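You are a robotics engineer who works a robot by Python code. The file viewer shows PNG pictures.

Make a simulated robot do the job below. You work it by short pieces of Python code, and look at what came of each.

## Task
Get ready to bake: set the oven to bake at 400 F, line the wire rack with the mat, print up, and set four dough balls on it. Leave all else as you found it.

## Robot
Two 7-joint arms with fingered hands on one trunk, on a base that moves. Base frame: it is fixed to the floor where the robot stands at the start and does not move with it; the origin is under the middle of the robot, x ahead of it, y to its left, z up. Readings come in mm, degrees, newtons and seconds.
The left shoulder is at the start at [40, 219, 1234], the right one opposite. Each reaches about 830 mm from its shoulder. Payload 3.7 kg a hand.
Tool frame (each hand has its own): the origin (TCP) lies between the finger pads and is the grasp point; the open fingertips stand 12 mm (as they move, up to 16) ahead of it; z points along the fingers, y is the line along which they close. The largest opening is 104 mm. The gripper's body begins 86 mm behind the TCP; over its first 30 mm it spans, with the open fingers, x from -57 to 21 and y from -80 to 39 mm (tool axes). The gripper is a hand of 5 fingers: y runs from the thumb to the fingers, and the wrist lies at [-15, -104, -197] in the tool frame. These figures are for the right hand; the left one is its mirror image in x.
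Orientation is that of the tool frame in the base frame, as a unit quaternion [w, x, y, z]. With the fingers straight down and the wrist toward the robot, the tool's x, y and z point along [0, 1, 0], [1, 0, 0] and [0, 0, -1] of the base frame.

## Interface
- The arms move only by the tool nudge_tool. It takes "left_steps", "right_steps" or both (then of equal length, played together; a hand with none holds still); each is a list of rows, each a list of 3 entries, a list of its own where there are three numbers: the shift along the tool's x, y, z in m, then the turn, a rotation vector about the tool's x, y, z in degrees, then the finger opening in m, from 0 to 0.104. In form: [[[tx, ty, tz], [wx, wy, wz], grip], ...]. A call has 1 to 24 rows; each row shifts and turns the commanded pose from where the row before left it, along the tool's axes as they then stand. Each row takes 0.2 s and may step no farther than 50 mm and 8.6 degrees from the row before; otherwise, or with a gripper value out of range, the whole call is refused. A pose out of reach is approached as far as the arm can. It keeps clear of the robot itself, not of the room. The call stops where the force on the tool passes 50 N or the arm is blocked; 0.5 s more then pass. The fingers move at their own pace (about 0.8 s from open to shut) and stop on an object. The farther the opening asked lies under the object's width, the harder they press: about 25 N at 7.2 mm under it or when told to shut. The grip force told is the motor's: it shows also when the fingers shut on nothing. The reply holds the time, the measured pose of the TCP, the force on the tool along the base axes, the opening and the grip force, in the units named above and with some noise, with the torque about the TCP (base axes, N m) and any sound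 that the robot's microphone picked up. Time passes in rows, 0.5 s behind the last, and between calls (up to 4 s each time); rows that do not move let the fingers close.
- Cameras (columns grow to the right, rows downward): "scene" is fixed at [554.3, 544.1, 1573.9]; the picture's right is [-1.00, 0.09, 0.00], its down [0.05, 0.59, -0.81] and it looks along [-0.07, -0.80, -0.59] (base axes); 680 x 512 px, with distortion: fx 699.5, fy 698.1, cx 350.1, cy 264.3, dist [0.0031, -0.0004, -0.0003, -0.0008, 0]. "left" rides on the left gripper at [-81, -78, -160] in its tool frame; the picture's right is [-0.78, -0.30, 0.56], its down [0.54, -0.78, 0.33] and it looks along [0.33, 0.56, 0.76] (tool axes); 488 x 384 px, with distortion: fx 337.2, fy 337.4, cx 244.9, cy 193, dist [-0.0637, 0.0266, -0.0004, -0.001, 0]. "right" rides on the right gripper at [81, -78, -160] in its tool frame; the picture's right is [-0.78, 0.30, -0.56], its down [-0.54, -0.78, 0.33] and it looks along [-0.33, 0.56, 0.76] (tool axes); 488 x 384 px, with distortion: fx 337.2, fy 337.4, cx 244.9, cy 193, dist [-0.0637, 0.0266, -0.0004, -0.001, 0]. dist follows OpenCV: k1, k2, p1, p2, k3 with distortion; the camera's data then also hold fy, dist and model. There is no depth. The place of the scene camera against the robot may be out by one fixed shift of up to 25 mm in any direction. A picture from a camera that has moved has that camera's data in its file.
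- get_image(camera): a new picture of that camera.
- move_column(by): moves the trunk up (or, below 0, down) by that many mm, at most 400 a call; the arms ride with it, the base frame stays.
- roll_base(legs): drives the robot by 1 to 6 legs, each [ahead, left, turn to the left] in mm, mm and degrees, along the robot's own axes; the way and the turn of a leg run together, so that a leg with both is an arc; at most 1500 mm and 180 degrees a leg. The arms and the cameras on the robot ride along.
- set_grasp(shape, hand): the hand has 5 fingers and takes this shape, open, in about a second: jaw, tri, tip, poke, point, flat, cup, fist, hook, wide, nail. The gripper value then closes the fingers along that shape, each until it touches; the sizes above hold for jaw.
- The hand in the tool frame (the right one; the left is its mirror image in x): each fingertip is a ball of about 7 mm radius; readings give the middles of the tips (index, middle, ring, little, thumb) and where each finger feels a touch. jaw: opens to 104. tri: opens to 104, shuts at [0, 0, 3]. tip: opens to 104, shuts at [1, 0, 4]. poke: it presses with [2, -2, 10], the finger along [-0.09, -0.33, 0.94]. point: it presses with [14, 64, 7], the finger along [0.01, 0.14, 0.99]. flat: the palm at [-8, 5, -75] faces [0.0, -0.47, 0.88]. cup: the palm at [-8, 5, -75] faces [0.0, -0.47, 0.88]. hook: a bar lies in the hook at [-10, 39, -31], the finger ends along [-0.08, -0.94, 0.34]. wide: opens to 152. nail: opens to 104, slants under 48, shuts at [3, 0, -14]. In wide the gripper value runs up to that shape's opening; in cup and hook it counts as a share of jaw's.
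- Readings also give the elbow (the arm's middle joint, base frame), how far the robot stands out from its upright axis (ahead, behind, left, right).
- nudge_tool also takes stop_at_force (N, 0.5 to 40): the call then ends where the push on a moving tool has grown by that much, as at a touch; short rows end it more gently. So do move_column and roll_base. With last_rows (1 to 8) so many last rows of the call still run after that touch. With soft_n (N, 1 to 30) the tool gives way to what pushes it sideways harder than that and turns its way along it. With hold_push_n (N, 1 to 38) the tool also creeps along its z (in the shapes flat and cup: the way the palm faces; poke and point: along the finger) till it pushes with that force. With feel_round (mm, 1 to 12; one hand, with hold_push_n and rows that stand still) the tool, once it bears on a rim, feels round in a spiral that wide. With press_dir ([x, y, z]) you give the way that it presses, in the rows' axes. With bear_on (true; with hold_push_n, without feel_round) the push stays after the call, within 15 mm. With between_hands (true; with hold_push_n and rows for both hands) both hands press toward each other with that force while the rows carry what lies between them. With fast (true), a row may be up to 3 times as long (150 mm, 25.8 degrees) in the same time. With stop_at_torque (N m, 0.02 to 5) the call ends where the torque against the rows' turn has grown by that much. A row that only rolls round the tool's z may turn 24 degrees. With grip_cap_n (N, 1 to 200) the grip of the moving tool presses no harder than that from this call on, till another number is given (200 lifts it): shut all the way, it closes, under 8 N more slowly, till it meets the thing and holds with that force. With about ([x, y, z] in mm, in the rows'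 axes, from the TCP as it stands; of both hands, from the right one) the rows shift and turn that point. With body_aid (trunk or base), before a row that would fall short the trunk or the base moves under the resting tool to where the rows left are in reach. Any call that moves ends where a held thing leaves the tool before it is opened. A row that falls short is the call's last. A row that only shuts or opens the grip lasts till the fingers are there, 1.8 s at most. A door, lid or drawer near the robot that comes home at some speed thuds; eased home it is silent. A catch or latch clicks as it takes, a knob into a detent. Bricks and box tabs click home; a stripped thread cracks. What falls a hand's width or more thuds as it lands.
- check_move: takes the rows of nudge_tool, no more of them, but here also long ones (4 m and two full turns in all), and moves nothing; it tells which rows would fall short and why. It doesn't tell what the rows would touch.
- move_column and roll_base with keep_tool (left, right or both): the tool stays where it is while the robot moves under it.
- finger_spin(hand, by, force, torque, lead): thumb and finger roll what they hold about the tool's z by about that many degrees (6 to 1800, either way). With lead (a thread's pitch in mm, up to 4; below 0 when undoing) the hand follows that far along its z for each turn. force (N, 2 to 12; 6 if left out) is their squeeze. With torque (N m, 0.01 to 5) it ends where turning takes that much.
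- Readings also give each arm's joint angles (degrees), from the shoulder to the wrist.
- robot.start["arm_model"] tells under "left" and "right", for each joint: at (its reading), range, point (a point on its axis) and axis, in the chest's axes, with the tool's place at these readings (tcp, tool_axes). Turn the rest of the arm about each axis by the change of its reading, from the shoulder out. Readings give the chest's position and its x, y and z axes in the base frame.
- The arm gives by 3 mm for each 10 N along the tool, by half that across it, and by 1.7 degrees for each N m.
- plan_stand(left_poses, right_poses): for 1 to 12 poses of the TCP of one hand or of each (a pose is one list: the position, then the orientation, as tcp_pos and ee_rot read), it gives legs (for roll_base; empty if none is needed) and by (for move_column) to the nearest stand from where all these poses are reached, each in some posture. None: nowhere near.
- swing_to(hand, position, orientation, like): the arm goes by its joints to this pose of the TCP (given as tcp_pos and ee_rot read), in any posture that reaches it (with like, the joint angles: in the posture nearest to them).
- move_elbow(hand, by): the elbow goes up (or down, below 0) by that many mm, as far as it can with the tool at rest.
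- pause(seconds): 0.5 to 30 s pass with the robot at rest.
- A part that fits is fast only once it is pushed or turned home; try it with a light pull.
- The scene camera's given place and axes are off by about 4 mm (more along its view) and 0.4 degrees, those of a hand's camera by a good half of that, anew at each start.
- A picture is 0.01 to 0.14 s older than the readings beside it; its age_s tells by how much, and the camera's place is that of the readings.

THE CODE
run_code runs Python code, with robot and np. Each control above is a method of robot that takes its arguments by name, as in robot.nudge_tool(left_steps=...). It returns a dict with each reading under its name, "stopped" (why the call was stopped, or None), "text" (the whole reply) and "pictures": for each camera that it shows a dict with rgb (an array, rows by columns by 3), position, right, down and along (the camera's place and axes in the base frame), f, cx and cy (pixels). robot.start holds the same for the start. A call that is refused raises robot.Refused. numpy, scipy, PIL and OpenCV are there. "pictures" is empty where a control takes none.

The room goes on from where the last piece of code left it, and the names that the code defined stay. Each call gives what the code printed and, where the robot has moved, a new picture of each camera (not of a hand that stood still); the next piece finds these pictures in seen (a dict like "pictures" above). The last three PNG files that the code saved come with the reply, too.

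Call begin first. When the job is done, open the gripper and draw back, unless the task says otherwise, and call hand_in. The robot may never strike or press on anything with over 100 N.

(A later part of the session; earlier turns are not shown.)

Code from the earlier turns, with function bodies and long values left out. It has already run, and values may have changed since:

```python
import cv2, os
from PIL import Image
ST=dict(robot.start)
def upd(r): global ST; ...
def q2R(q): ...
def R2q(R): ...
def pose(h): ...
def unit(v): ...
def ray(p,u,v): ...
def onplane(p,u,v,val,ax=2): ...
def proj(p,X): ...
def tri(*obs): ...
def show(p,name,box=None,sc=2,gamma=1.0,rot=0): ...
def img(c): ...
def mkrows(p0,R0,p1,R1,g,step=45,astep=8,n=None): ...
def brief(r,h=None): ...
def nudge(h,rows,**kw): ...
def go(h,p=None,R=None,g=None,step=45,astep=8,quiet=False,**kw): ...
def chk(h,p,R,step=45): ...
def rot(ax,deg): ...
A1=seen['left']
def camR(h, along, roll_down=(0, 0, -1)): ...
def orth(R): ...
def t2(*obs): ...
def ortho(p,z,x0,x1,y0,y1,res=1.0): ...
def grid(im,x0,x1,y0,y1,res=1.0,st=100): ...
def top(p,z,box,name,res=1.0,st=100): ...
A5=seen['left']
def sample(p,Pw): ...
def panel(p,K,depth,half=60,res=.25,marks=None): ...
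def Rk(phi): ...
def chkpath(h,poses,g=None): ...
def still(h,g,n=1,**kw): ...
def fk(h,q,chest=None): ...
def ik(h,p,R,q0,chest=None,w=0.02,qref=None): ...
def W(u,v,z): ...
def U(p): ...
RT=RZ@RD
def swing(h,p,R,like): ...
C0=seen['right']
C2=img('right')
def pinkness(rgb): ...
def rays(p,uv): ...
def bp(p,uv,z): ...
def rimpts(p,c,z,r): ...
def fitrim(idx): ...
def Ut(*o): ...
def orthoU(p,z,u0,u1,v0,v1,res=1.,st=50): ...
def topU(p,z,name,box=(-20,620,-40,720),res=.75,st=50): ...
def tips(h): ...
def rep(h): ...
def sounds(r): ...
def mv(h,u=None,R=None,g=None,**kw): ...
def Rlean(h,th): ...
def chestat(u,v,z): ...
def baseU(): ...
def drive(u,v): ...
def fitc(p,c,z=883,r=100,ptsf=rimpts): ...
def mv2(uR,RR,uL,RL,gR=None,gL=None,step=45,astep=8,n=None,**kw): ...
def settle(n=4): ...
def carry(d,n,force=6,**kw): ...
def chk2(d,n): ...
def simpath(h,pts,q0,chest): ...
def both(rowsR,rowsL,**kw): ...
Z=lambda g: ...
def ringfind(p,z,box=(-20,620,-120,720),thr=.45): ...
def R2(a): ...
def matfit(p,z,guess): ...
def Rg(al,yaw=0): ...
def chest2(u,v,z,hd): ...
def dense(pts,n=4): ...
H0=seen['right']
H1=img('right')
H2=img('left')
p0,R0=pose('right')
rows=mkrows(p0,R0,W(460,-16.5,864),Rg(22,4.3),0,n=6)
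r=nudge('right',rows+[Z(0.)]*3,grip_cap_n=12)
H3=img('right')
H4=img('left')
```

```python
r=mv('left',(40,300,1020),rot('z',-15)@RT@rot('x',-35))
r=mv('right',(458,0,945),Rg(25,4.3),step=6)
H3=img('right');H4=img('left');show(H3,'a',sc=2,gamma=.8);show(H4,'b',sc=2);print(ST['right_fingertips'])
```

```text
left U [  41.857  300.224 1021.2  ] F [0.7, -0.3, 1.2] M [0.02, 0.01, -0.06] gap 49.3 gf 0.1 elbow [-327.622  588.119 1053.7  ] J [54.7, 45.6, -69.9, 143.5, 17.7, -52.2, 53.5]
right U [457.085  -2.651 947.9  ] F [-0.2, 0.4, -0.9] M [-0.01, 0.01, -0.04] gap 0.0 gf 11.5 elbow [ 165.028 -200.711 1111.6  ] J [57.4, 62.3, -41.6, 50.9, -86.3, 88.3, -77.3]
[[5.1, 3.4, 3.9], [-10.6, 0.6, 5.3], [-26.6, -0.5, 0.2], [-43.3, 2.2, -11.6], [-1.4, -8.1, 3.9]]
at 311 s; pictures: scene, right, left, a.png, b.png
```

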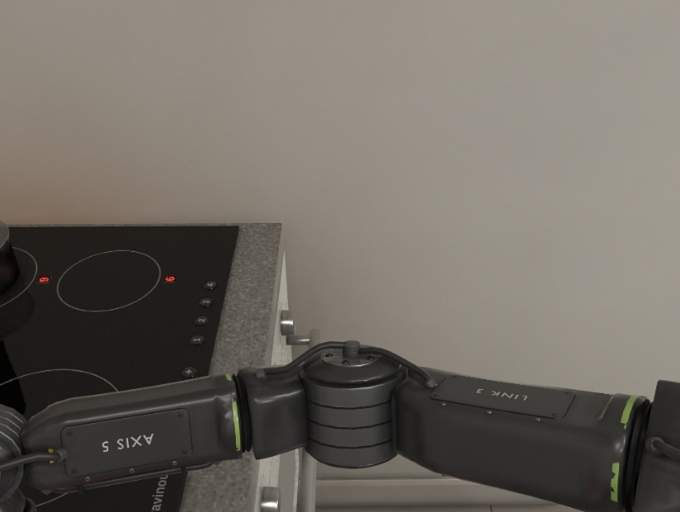

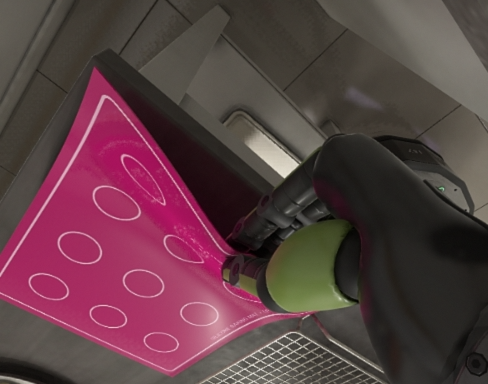

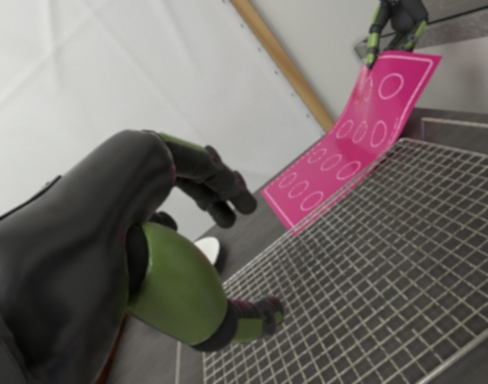

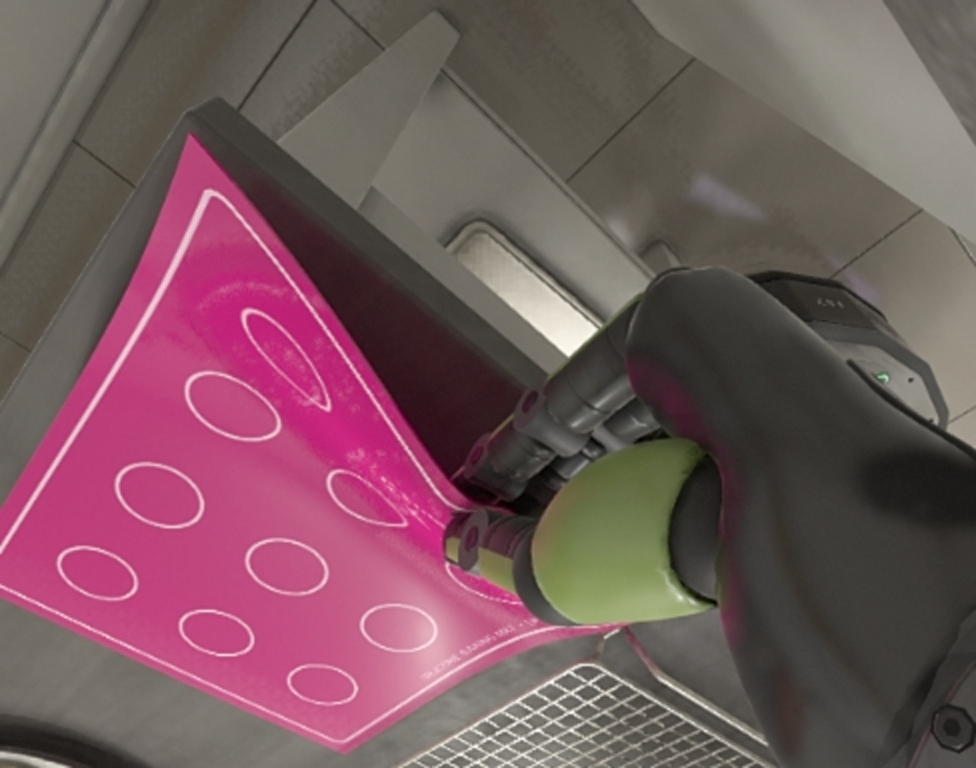

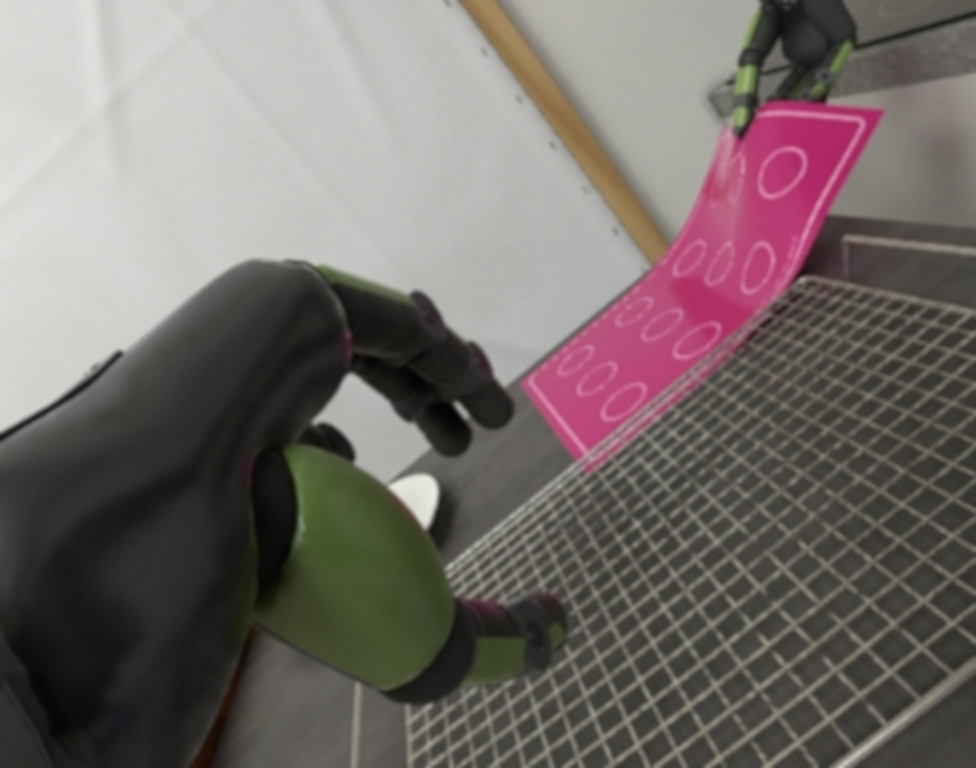

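```python
r=mv('right',(452,70,1060),Rg(25,3),step=8)
if not r['stopped']:
    r=upd(robot.move_column(by=50));sounds(r);rep('right')
    r=mv('right',(445,120,1170),Rg(25,2),step=8)
H3=img('right');H4=img('left');show(H3,'a',sc=2,gamma=.8);show(H4,'b',sc=2);print(ST['right_fingertips'])
```

```text
right U [ 451.768   72.164 1060.   ] F [-0.1, 0.5, -1.3] M [-0.02, 0.0, -0.02] gap 0.0 gf 11.8 elbow [ 186.369 -166.69  1145.6  ] J [72.9, 57.3, -43.0, 56.4, -90.8, 98.4, -61.1]
  > right hand out of reach, approached as far as the arm can: row 1
right U [ 450.946   72.399 1105.2  ] F [-0.6, -0.4, -0.9] M [0.03, 0.0, 0.0] gap 0.0 gf 12.7 elbow [ 182.893 -168.375 1188.7  ] J [71.7, 57.0, -41.1, 56.9, -91.8, 98.8, -61.0]
right U [ 445.079  120.383 1171.6  ] F [-0.5, 0.8, -0.9] M [0.0, -0.02, 0.01] gap 0.0 gf 11.9 elbow [ 194.2  -131.85 1219.1 ] J [81.9, 50.9, -42.8, 56.1, -94.9, 103.8, -52.8]
[[5.1, 3.4, 3.9], [-10.6, 0.6, 5.3], [-26.6, -0.5, 0.2], [-43.3, 2.2, -11.6], [-1.4, -8.1, 3.9]]
at 319 s; pictures: scene, right, left, a.png, b.png
```

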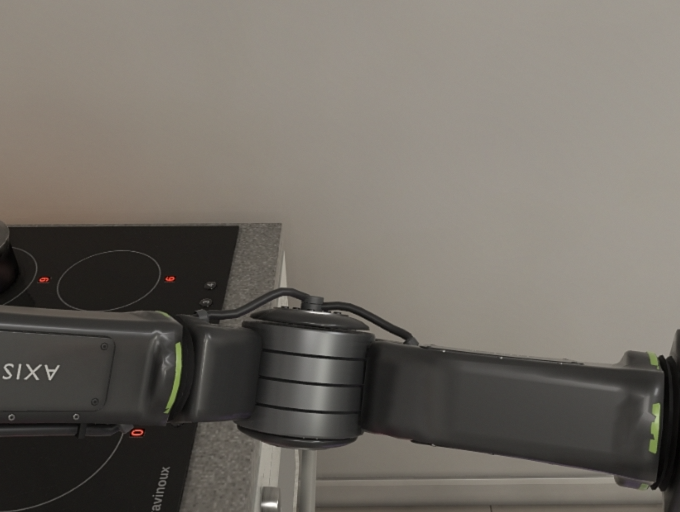

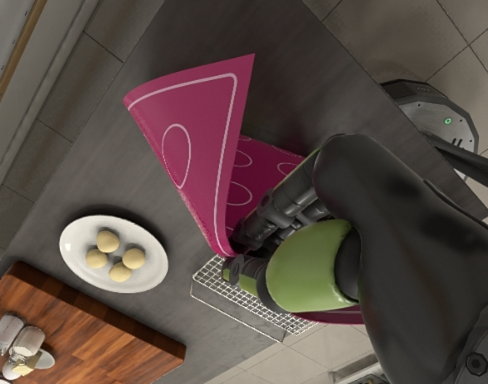

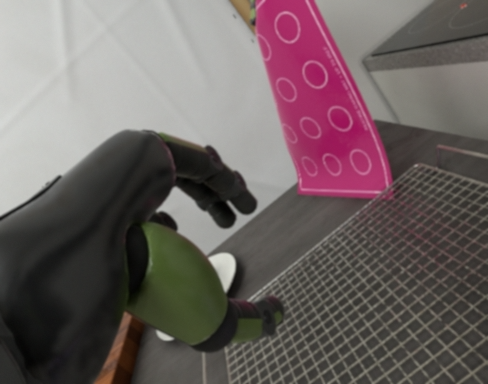

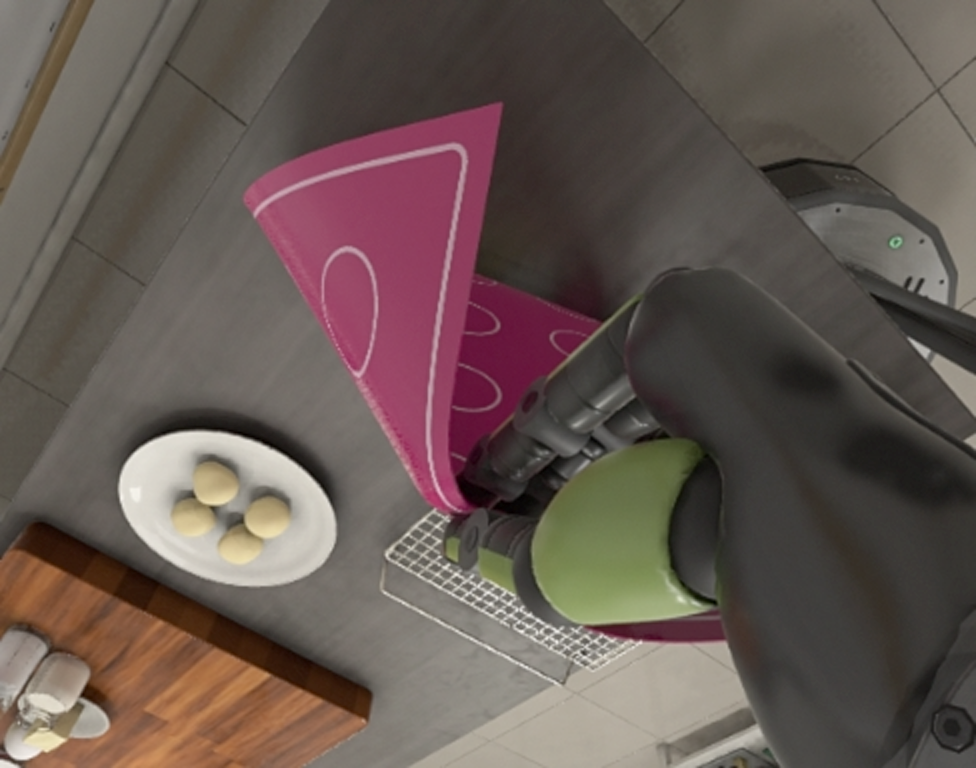

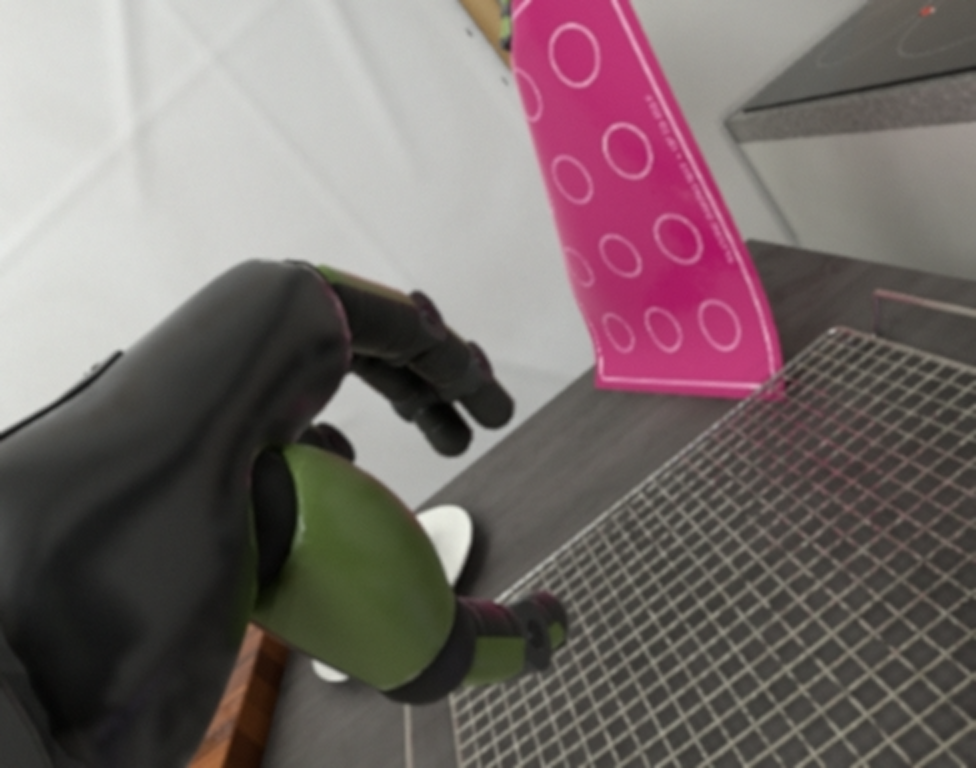

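```python
print(U(onplane(H4,392,199,861)),U(onplane(H4,298,194,861)))
r=mv('right',(445,130,1250),Rg(22,2),step=8)
r=mv('left',(-20,520,1090),rot('z',-45)@RT@rot('x',-35))
H3=img('right');H4=img('left');show(H3,'a',sc=2,gamma=.8);show(H4,'b',sc=2);print(ST['right_fingertips'])
```

```text
[304.891 146.864 861.   ] [536.073 244.479 861.   ]
right U [ 444.767  130.49  1250.3  ] F [0.7, 0.4, -1.6] M [0.03, -0.01, 0.0] gap 0.0 gf 12.1 elbow [ 199.708 -101.812 1261.2  ] J [94.5, 45.4, -44.0, 45.5, -96.7, 109.6, -53.3]
left U [ -20.509  521.736 1090.5  ] F [-0.2, -0.5, -0.2] M [-0.01, 0.02, 0.01] gap 49.3 gf 0.1 elbow [-440.706  608.315 1198.4  ] J [69.5, 71.6, -72.0, 99.2, 152.3, -55.0, -78.3]
[[5.1, 3.4, 3.9], [-10.6, 0.6, 5.3], [-26.6, -0.5, 0.2], [-43.3, 2.2, -11.6], [-1.4, -8.1, 3.9]]
at 325 s; pictures: scene, right, left, a.png, b.png
```

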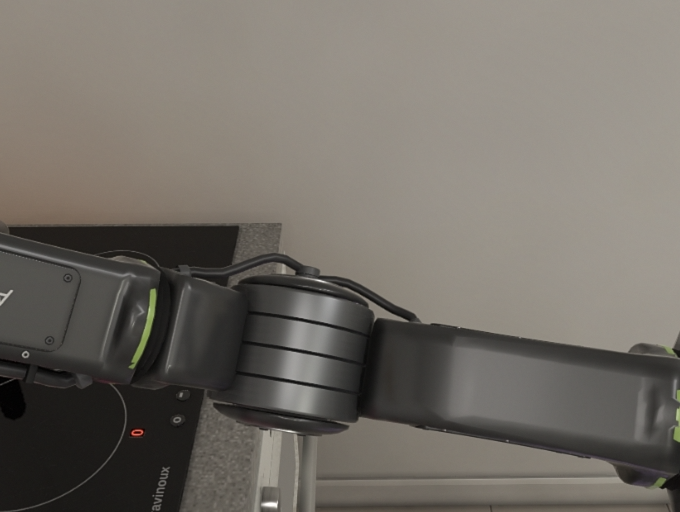

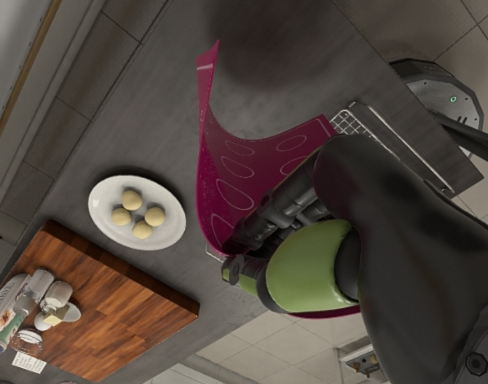

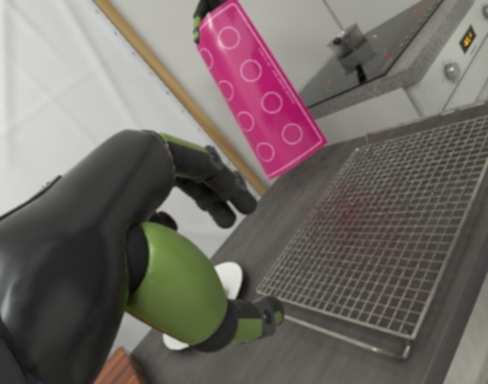

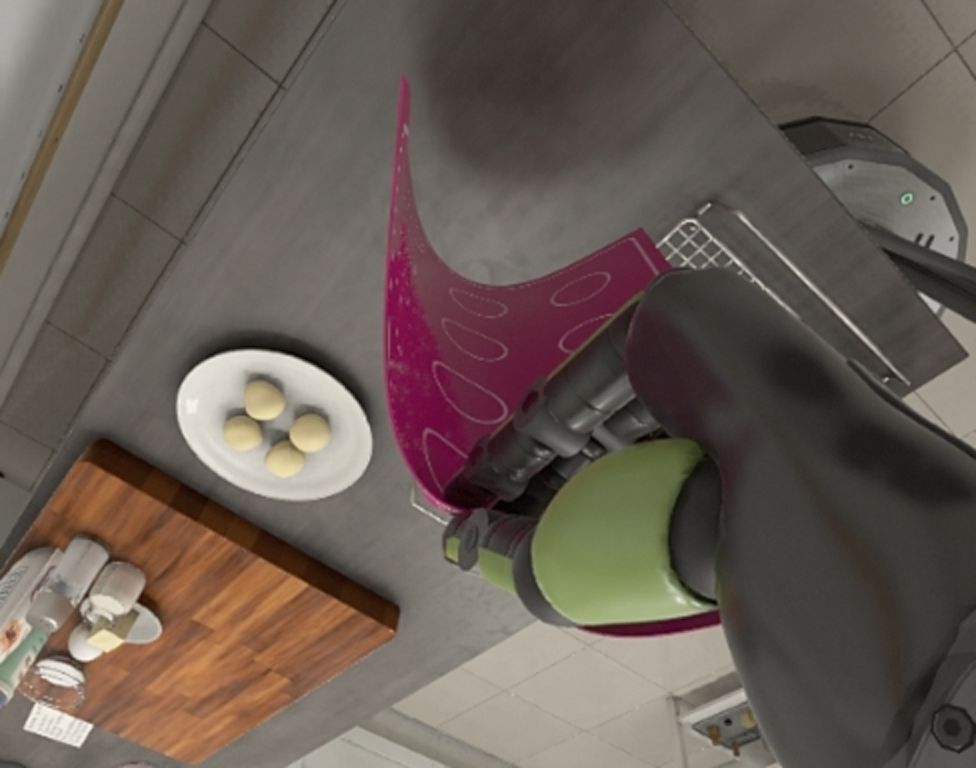

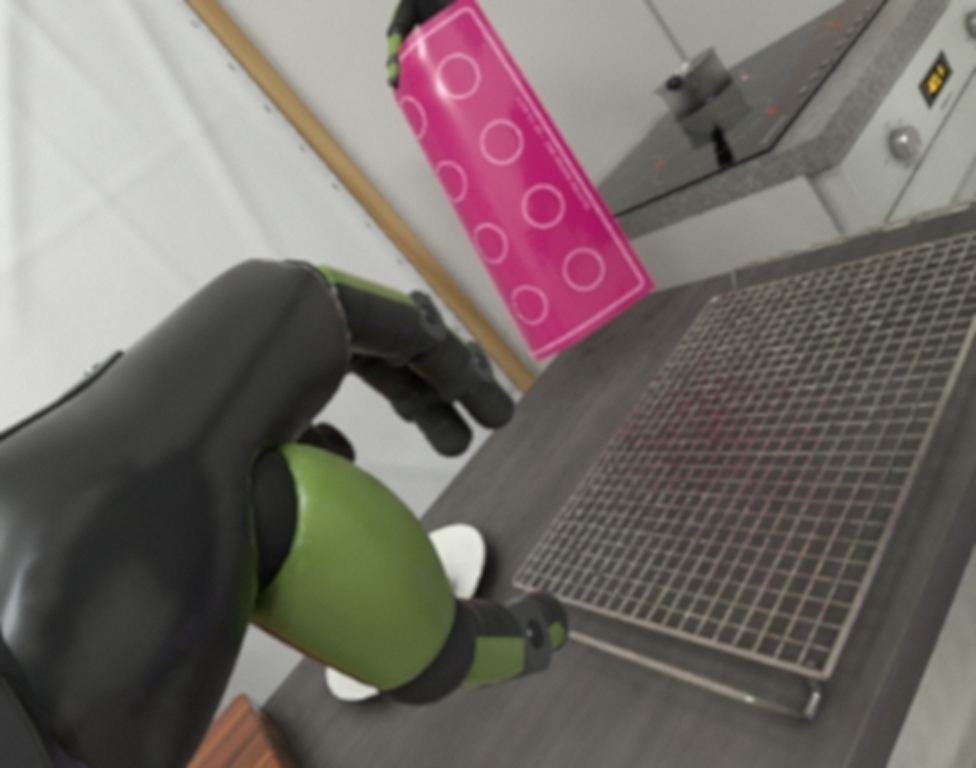

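```python
def rackdraw(p,c,z=880,hu=139,hv=185):
    im=orthoU(p,z,-30,340,20,520,.75,0).copy()
    pts=np.array([(a*hu,b*hv) for a,b in[(-1,-1),(-1,1),(1,1),(1,-1)]])@R2(c[2]).T+c[:2]
    px=np.stack([(520-pts[:,1])/.75,(340-pts[:,0])/.75],1).round().astype(np.int32)
    cv2.polylines(im,[px],True,(255,0,0),1);return im
RK=np.array([159,267,1.4])
Image.fromarray(np.vstack([np.hstack([rackdraw(C2,RK),rackdraw(A5,RK)]),np.hstack([rackdraw(H0,RK),rackdraw(H4,RK)])])).save('a.png')
```

```text
at 325 s; pictures: a.png
```

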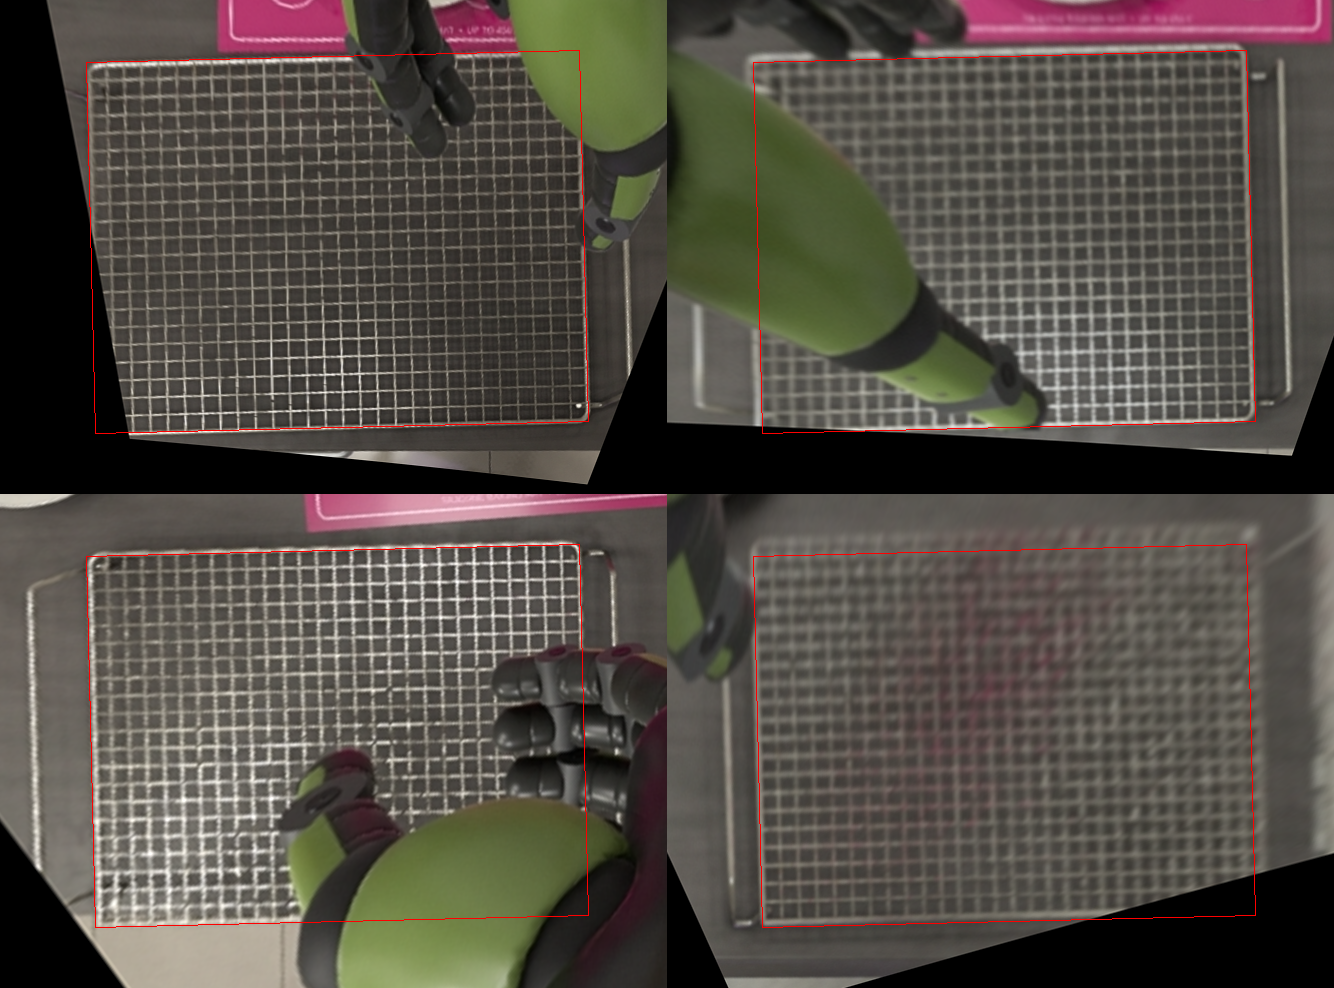

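```python
RK=np.array([160,268,1.4])
r=mv('left',(-90,560,1080),rot('z',-45)@RT@rot('x',-35))
print(chkpath('right',[(W(300,200,1255),Rg(25,1.4)),(W(160,280,1255),Rg(25,1.4)),(W(156,450,1250),Rg(25,1.4)),(W(158,400,1190),Rg(25,1.4)),(W(160,300,1100),Rg(25,1.4)),(W(162,200,1000),Rg(28,1.4)),(W(164,111,905),Rg(35,1.4))],g=0.001))
r=mv('right',(200,260,1255),Rg(25,1.4),step=12)
r=mv('right',(156,450,1250),Rg(25,1.4),step=10)
upd(robot.pause(seconds=2))
H3=img('right');H4=img('left');show(H3,'a',sc=2,gamma=.8);show(H4,'b',sc=2);print(ST['right_fingertips'])
```

```text
left U [ -88.396  557.507 1081.9  ] F [-0.1, 0.6, 0.3] M [0.0, 0.02, 0.0] gap 49.3 gf 0.0 elbow [-489.498  590.043 1208.4  ] J [64.3, 81.0, -69.6, 97.2, 157.5, -64.6, -86.3]
every row is in reach
right fingertips at the last pose, as now bent (base frame): [[549.0, 446.0, 900.0], [533.0, 449.0, 901.0], [517.0, 447.0, 904.0], [500.0, 437.0, 910.0], [543.0, 453.0, 909.0]]
right U [ 199.648  258.043 1254.5  ] F [-0.4, -0.2, -0.6] M [-0.01, 0.01, 0.01] gap 0.0 gf 12.4 elbow [ 202.938 -102.053 1244.2  ] J [89.8, 46.2, -49.1, 105.4, -80.6, 101.2, 5.9]
right U [ 157.355  450.772 1249.6  ] F [-0.5, 0.1, -0.8] M [-0.02, -0.02, -0.01] gap 0.0 gf 11.8 elbow [ 178.001   66.991 1276.   ] J [95.8, 15.5, -60.3, 81.1, -94.0, 94.0, 9.4]
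[[5.1, 3.4, 3.9], [-10.6, 0.6, 5.3], [-26.6, -0.5, 0.2], [-43.3, 2.2, -11.6], [-1.4, -8.1, 3.9]]
at 344 s; pictures: scene, right, left, a.png, b.png
```

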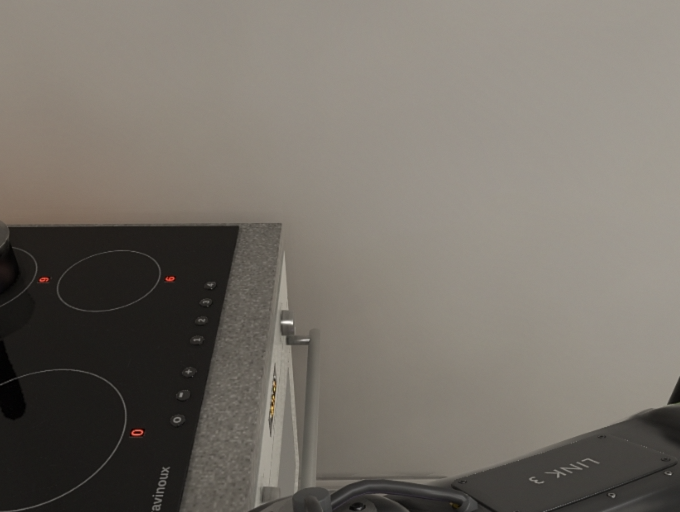

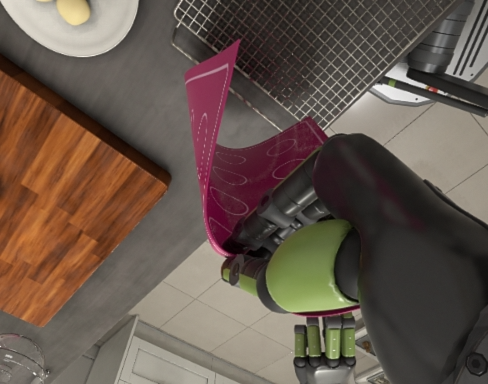

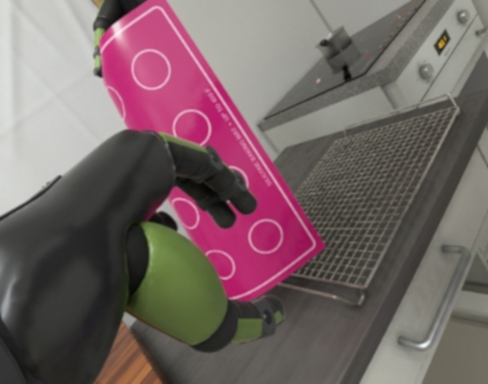

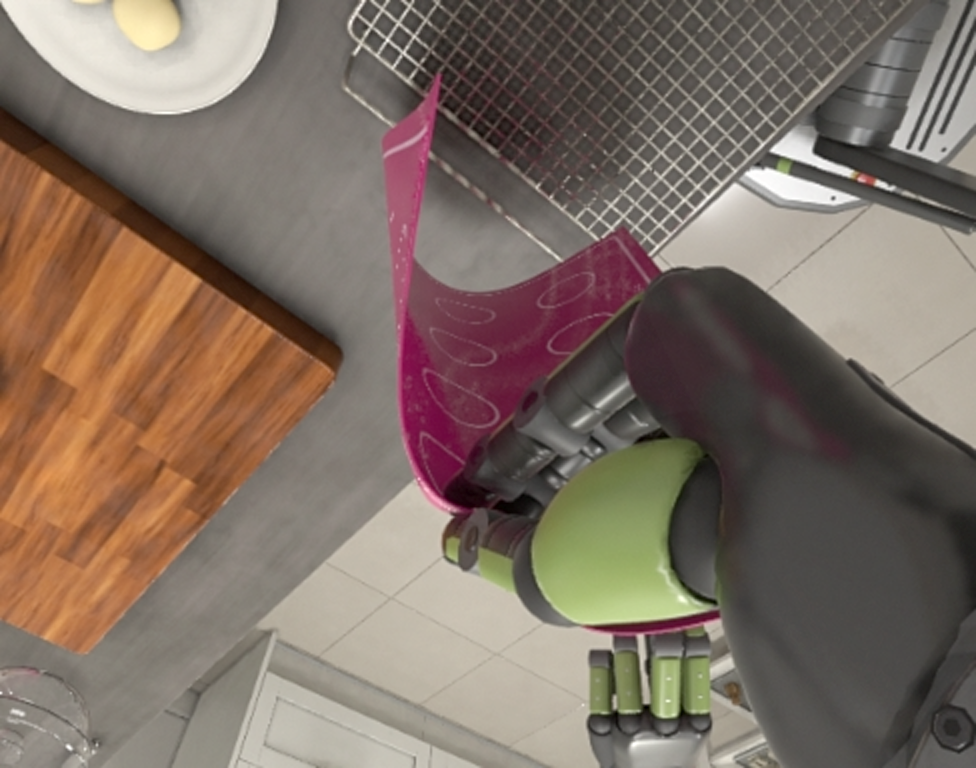

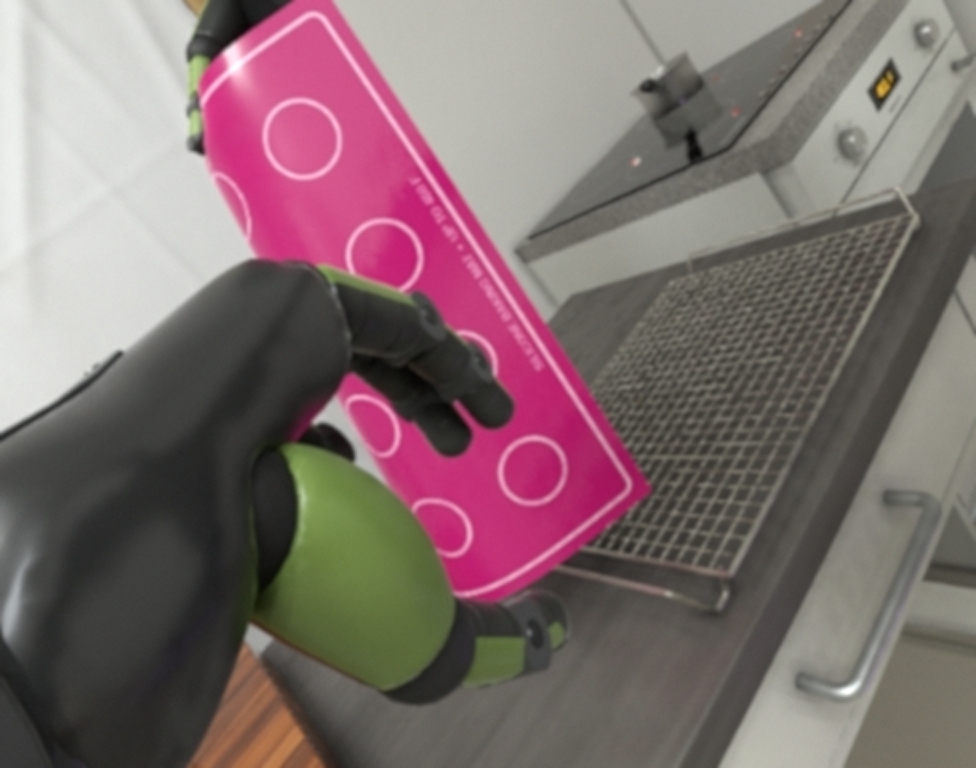

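```python
print('front-bottom corner',Ut((H3,624,227),(H4,650,490)))
c=Ut((H3,624,227),(H4,650,490))[0]
for z in(c[2],c[2]+10): print(z,[U(onplane(H3,a/2,b/2,z)).round(0) for a,b in[(560,265),(480,293),(440,284),(412,262)]])
```

```text
front-bottom corner (array([ 64.387, 423.359, 924.732]), [1.9, 1.9])
924.7317592019153 [array([ 77., 473., 925.]), array([107., 530., 925.]), array([134., 544., 925.]), array([161., 543., 925.])]
934.7317592019153 [array([ 80., 470., 935.]), array([109., 526., 935.]), array([136., 539., 935.]), array([163., 539., 935.])]
at 344 s; pictures: none, as the robot has not moved
```

```python
q0=ST['right_joint angles']
for cu,cv,hd in[(None,0,0),(-275,250,35),(-275,300,20),(-300,400,10)]:
    ch=None if cu is None else chest2(cu,cv,1233,hd)
    print(cu,cv,hd)
    for o in simpath('right',[((158,420,1245),Rg(a,1.4)) for a in(40,50,60,70,80)],q0,ch): print(*o)
```

```text
None 0 0
(158, 420, 1245) 0.0 [101.  12. -63.  73. -89. 108.   7.] [ 165.   84. 1302.]
(158, 420, 1245) 0.0 [107.   6. -71.  60. -85. 113.   2.] [ 141.  110. 1333.]
(158, 420, 1245) 0.0 [118.  -2. -94.  44. -68. 113.  -8.] [  97.  135. 1379.]
(158, 420, 1245) 5.3 [ 127.  -18. -145.   27.  -25.  113.  -26.] [  24.  181. 1400.]
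(158, 420, 1245) 27.6 [ 129.  -19. -145.   31.  -28.  113.  -26.] [  16.  182. 1405.]
-275 250 35
(158, 420, 1245) 0.0 [ 98.  36. -57. 101. -78. 112.  13.] [ 194.  102. 1281.]
(158, 420, 1245) 0.0 [109.  33. -72.  94. -71. 113.  11.] [ 183.  115. 1329.]
(158, 420, 1245) 0.0 [120.  28. -89.  86. -63. 113.   6.] [ 161.  132. 1379.]
(158, 420, 1245) 0.0 [ 129.   19. -107.   78.  -54.  113.   -1.] [ 127.  160. 1424.]
(158, 420, 1245) 0.0 [ 137.    7. -127.   70.  -43.  113.  -13.] [  77.  202. 1459.]
-275 300 20
(158, 420, 1245) 0.0 [ 98.  26. -58.  95. -79. 111.   3.] [ 148.   94. 1285.]
(158, 420, 1245) 0.0 [107.  22. -70.  88. -73. 113.   1.] [ 138.  112. 1330.]
(158, 420, 1245) 0.0 [118.  17. -85.  81. -66. 113.  -3.] [ 116.  133. 1379.]
(158, 420, 1245) 0.0 [ 127.    9. -102.   73.  -57.  113.  -11.] [  84.  166. 1422.]
(158, 420, 1245) 0.0 [ 136.   -2. -121.   65.  -45.  113.  -21.] [  40.  213. 1453.]
-300 400 10
(158, 420, 1245) 0.0 [ 97.  28. -57.  92. -78. 113. -12.] [  78.  109. 1278.]
(158, 420, 1245) 0.0 [108.  26. -72.  87. -73. 113. -14.] [  69.  122. 1330.]
(158, 420, 1245) 0.0 [118.  21. -87.  82. -67. 113. -17.] [  54.  147. 1378.]
(158, 420, 1245) 0.0 [ 127.   14. -101.   76.  -61.  113.  -22.] [  33.  182. 1418.]
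(158, 420, 1245) 0.0 [ 134.    5. -116.   71.  -55.  113.  -28.] [   7.  227. 1448.]
at 344 s; pictures: none, as the robot has not moved
```

```python
r=mv('right',(158,400,1245),Rg(56,1.4),step=8,astep=3)
upd(robot.pause(seconds=2))
H3=img('right');H4=img('left');show(H3,'a',sc=2,gamma=.8);show(H4,'b',sc=2);print(ST['right_fingertips'])
```

```text
right U [ 158.978  399.436 1246.3  ] F [-0.6, 0.4, -1.7] M [0.0, 0.0, 0.0] gap 0.0 gf 12.1 elbow [ 135.52    94.974 1365.   ] J [113.6, 6.7, -82.7, 60.0, -74.0, 112.3, 1.4]
[[5.1, 3.4, 3.9], [-10.6, 0.6, 5.3], [-26.6, -0.5, 0.2], [-43.3, 2.2, -11.6], [-1.4, -8.1, 3.9]]
at 354 s; pictures: scene, right, a.png, b.png
```

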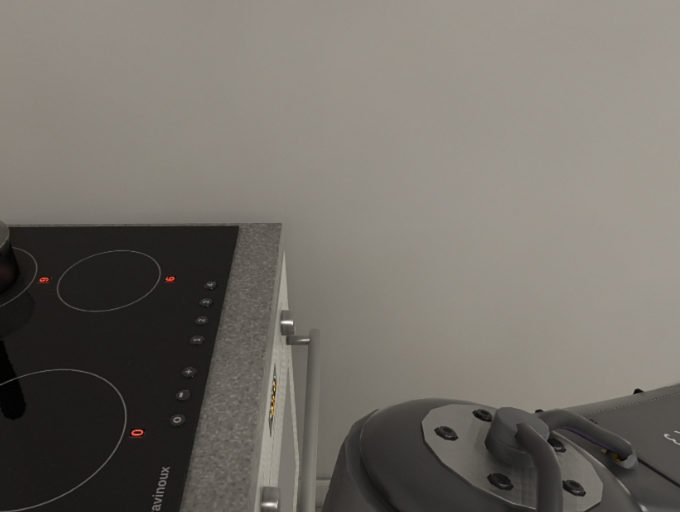

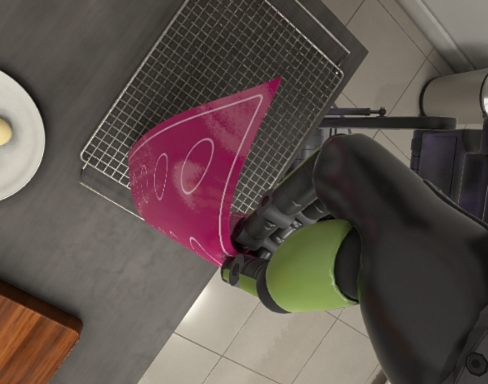

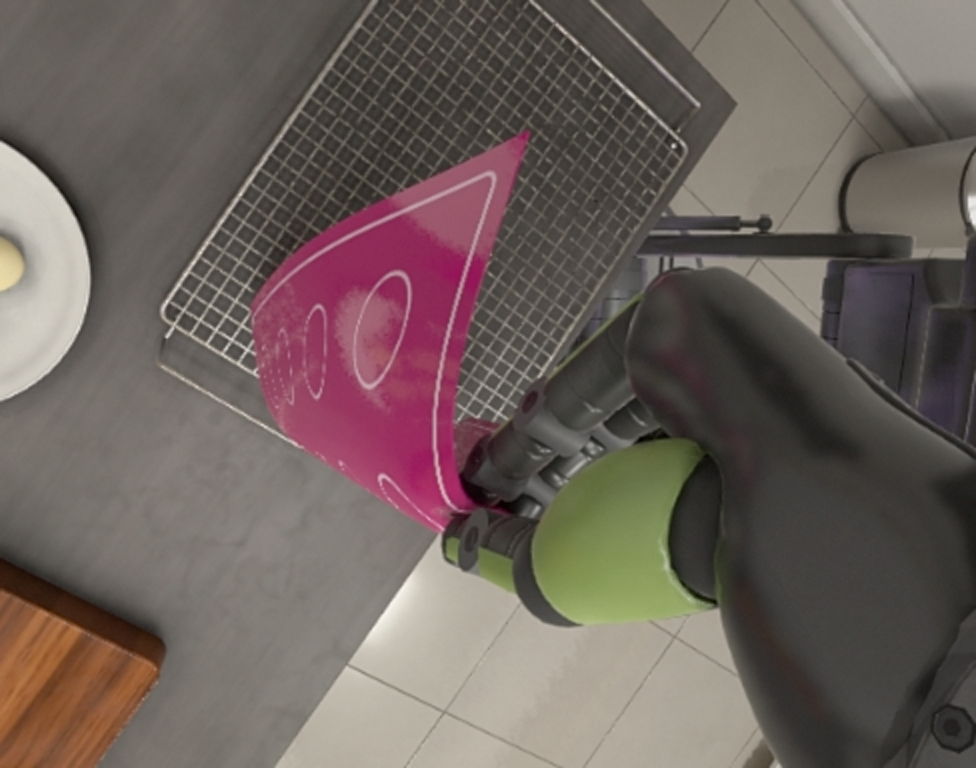

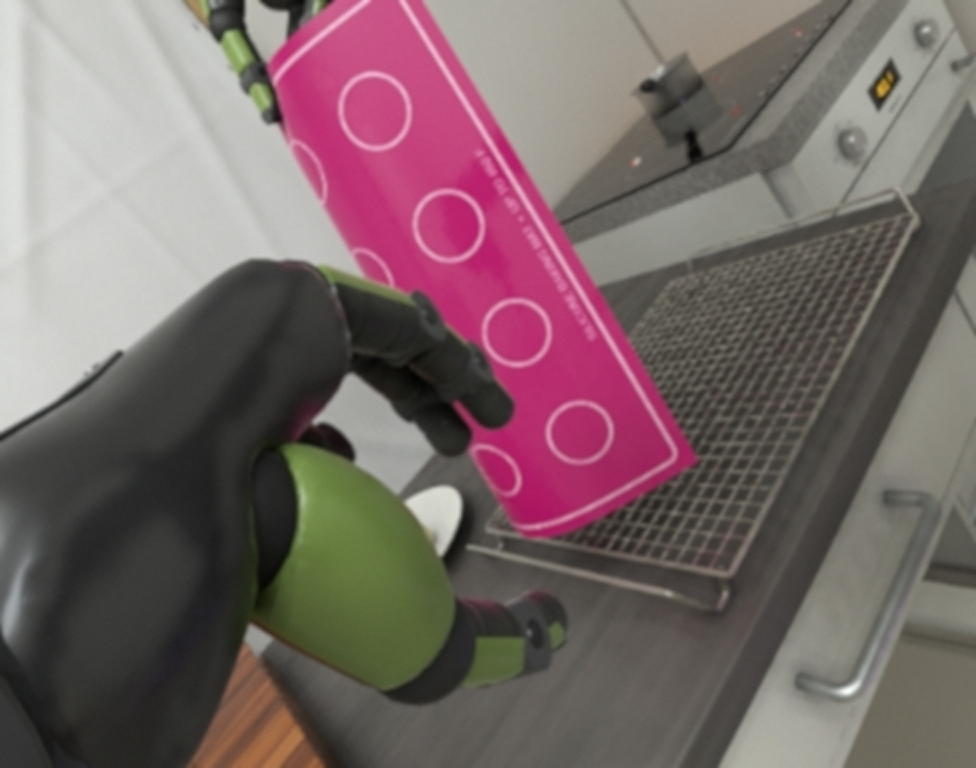

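```python
print(U(onplane(H4,348,230,920)),U(onplane(H4,268,268,920)))
def look():
    global H3,H4
    H3=img('right');H4=img('left');show(H3,'a',sc=2,gamma=.8);show(H4,'b',sc=2)
r=mv('right',(157,425,1240),Rg(50,1.4),step=6,astep=3)
r=mv('right',(158,400,1205),Rg(48,1.4),step=4,astep=3)
r=mv('right',(159,350,1175),Rg(45,1.4),step=5,astep=3)
look()
```

```text
[ 48.439 394.436 920.   ] [150.803 473.081 920.   ]
right U [ 154.401  425.152 1239.8  ] F [0.2, -0.2, -0.4] M [0.01, 0.0, 0.02] gap 0.0 gf 11.8 elbow [ 127.358   95.421 1376.8  ] J [116.0, 6.4, -89.4, 60.1, -68.8, 102.6, 0.2]
right U [ 158.168  400.776 1203.4  ] F [-0.3, 0.3, -0.8] M [-0.01, 0.01, 0.03] gap 0.0 gf 11.9 elbow [ 159.413   57.37  1355.8  ] J [113.0, 15.1, -89.8, 74.8, -70.6, 96.4, 5.6]
right U [ 161.03   350.243 1175.9  ] F [0.0, -0.1, -0.8] M [-0.02, -0.03, -0.01] gap 0.0 gf 12.6 elbow [ 183.174   -6.029 1337.7  ] J [110.7, 27.5, -89.4, 92.2, -72.5, 91.1, 9.9]
at 365 s; pictures: scene, right, a.png, b.png
```

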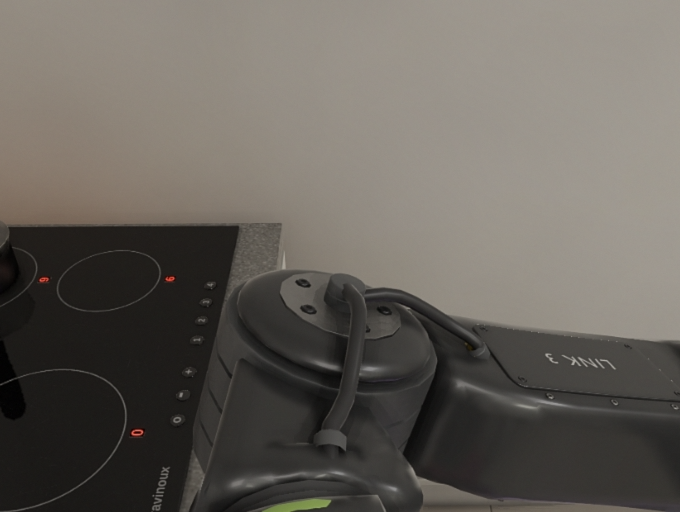

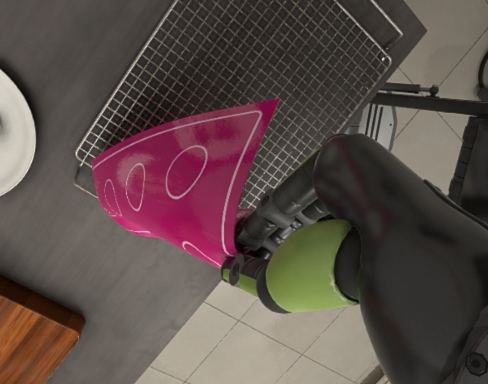

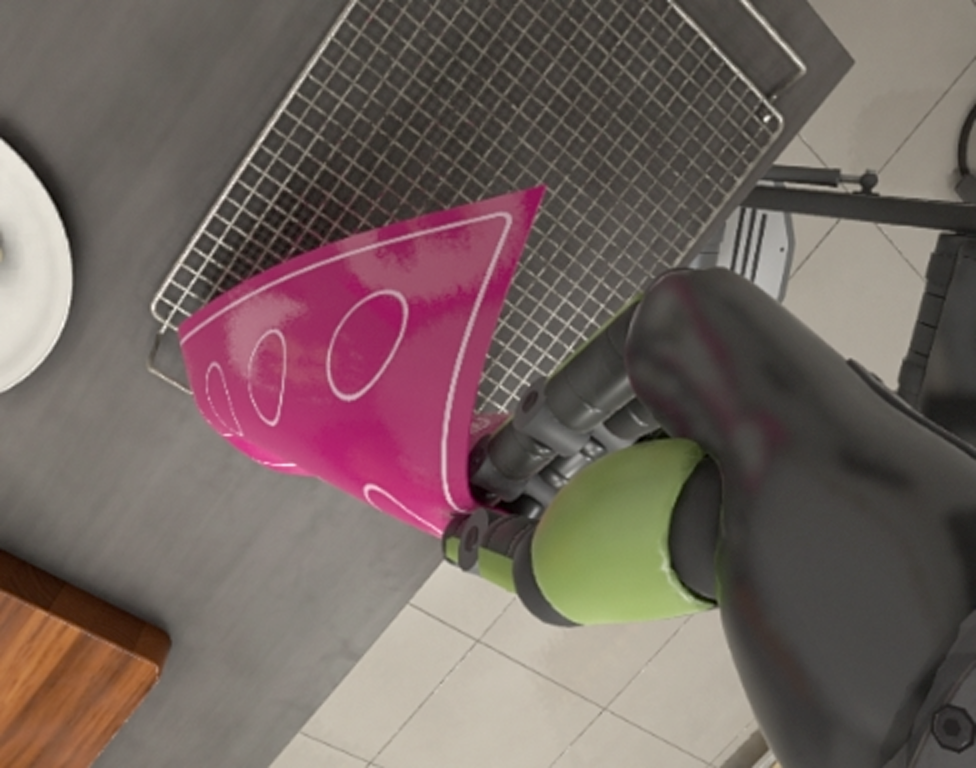

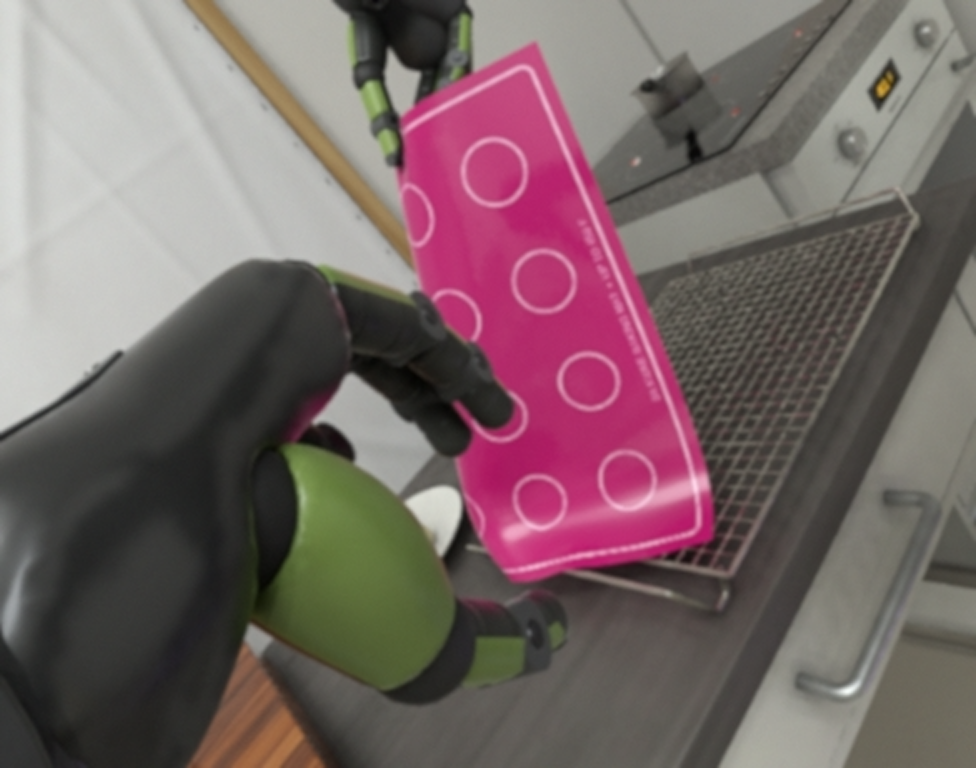

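```python
r=mv('right',(160,290,1165),Rg(42,1.4),step=5,astep=3)
look()
```

```text
right U [ 159.582  288.427 1165.7  ] F [0.3, 0.0, 0.1] M [0.0, -0.02, -0.04] gap 0.0 gf 12.5 elbow [ 193.432  -74.928 1322.4  ] J [109.8, 40.5, -88.1, 107.2, -73.6, 88.3, 11.9]
at 370 s; pictures: scene, right, a.png, b.png
```

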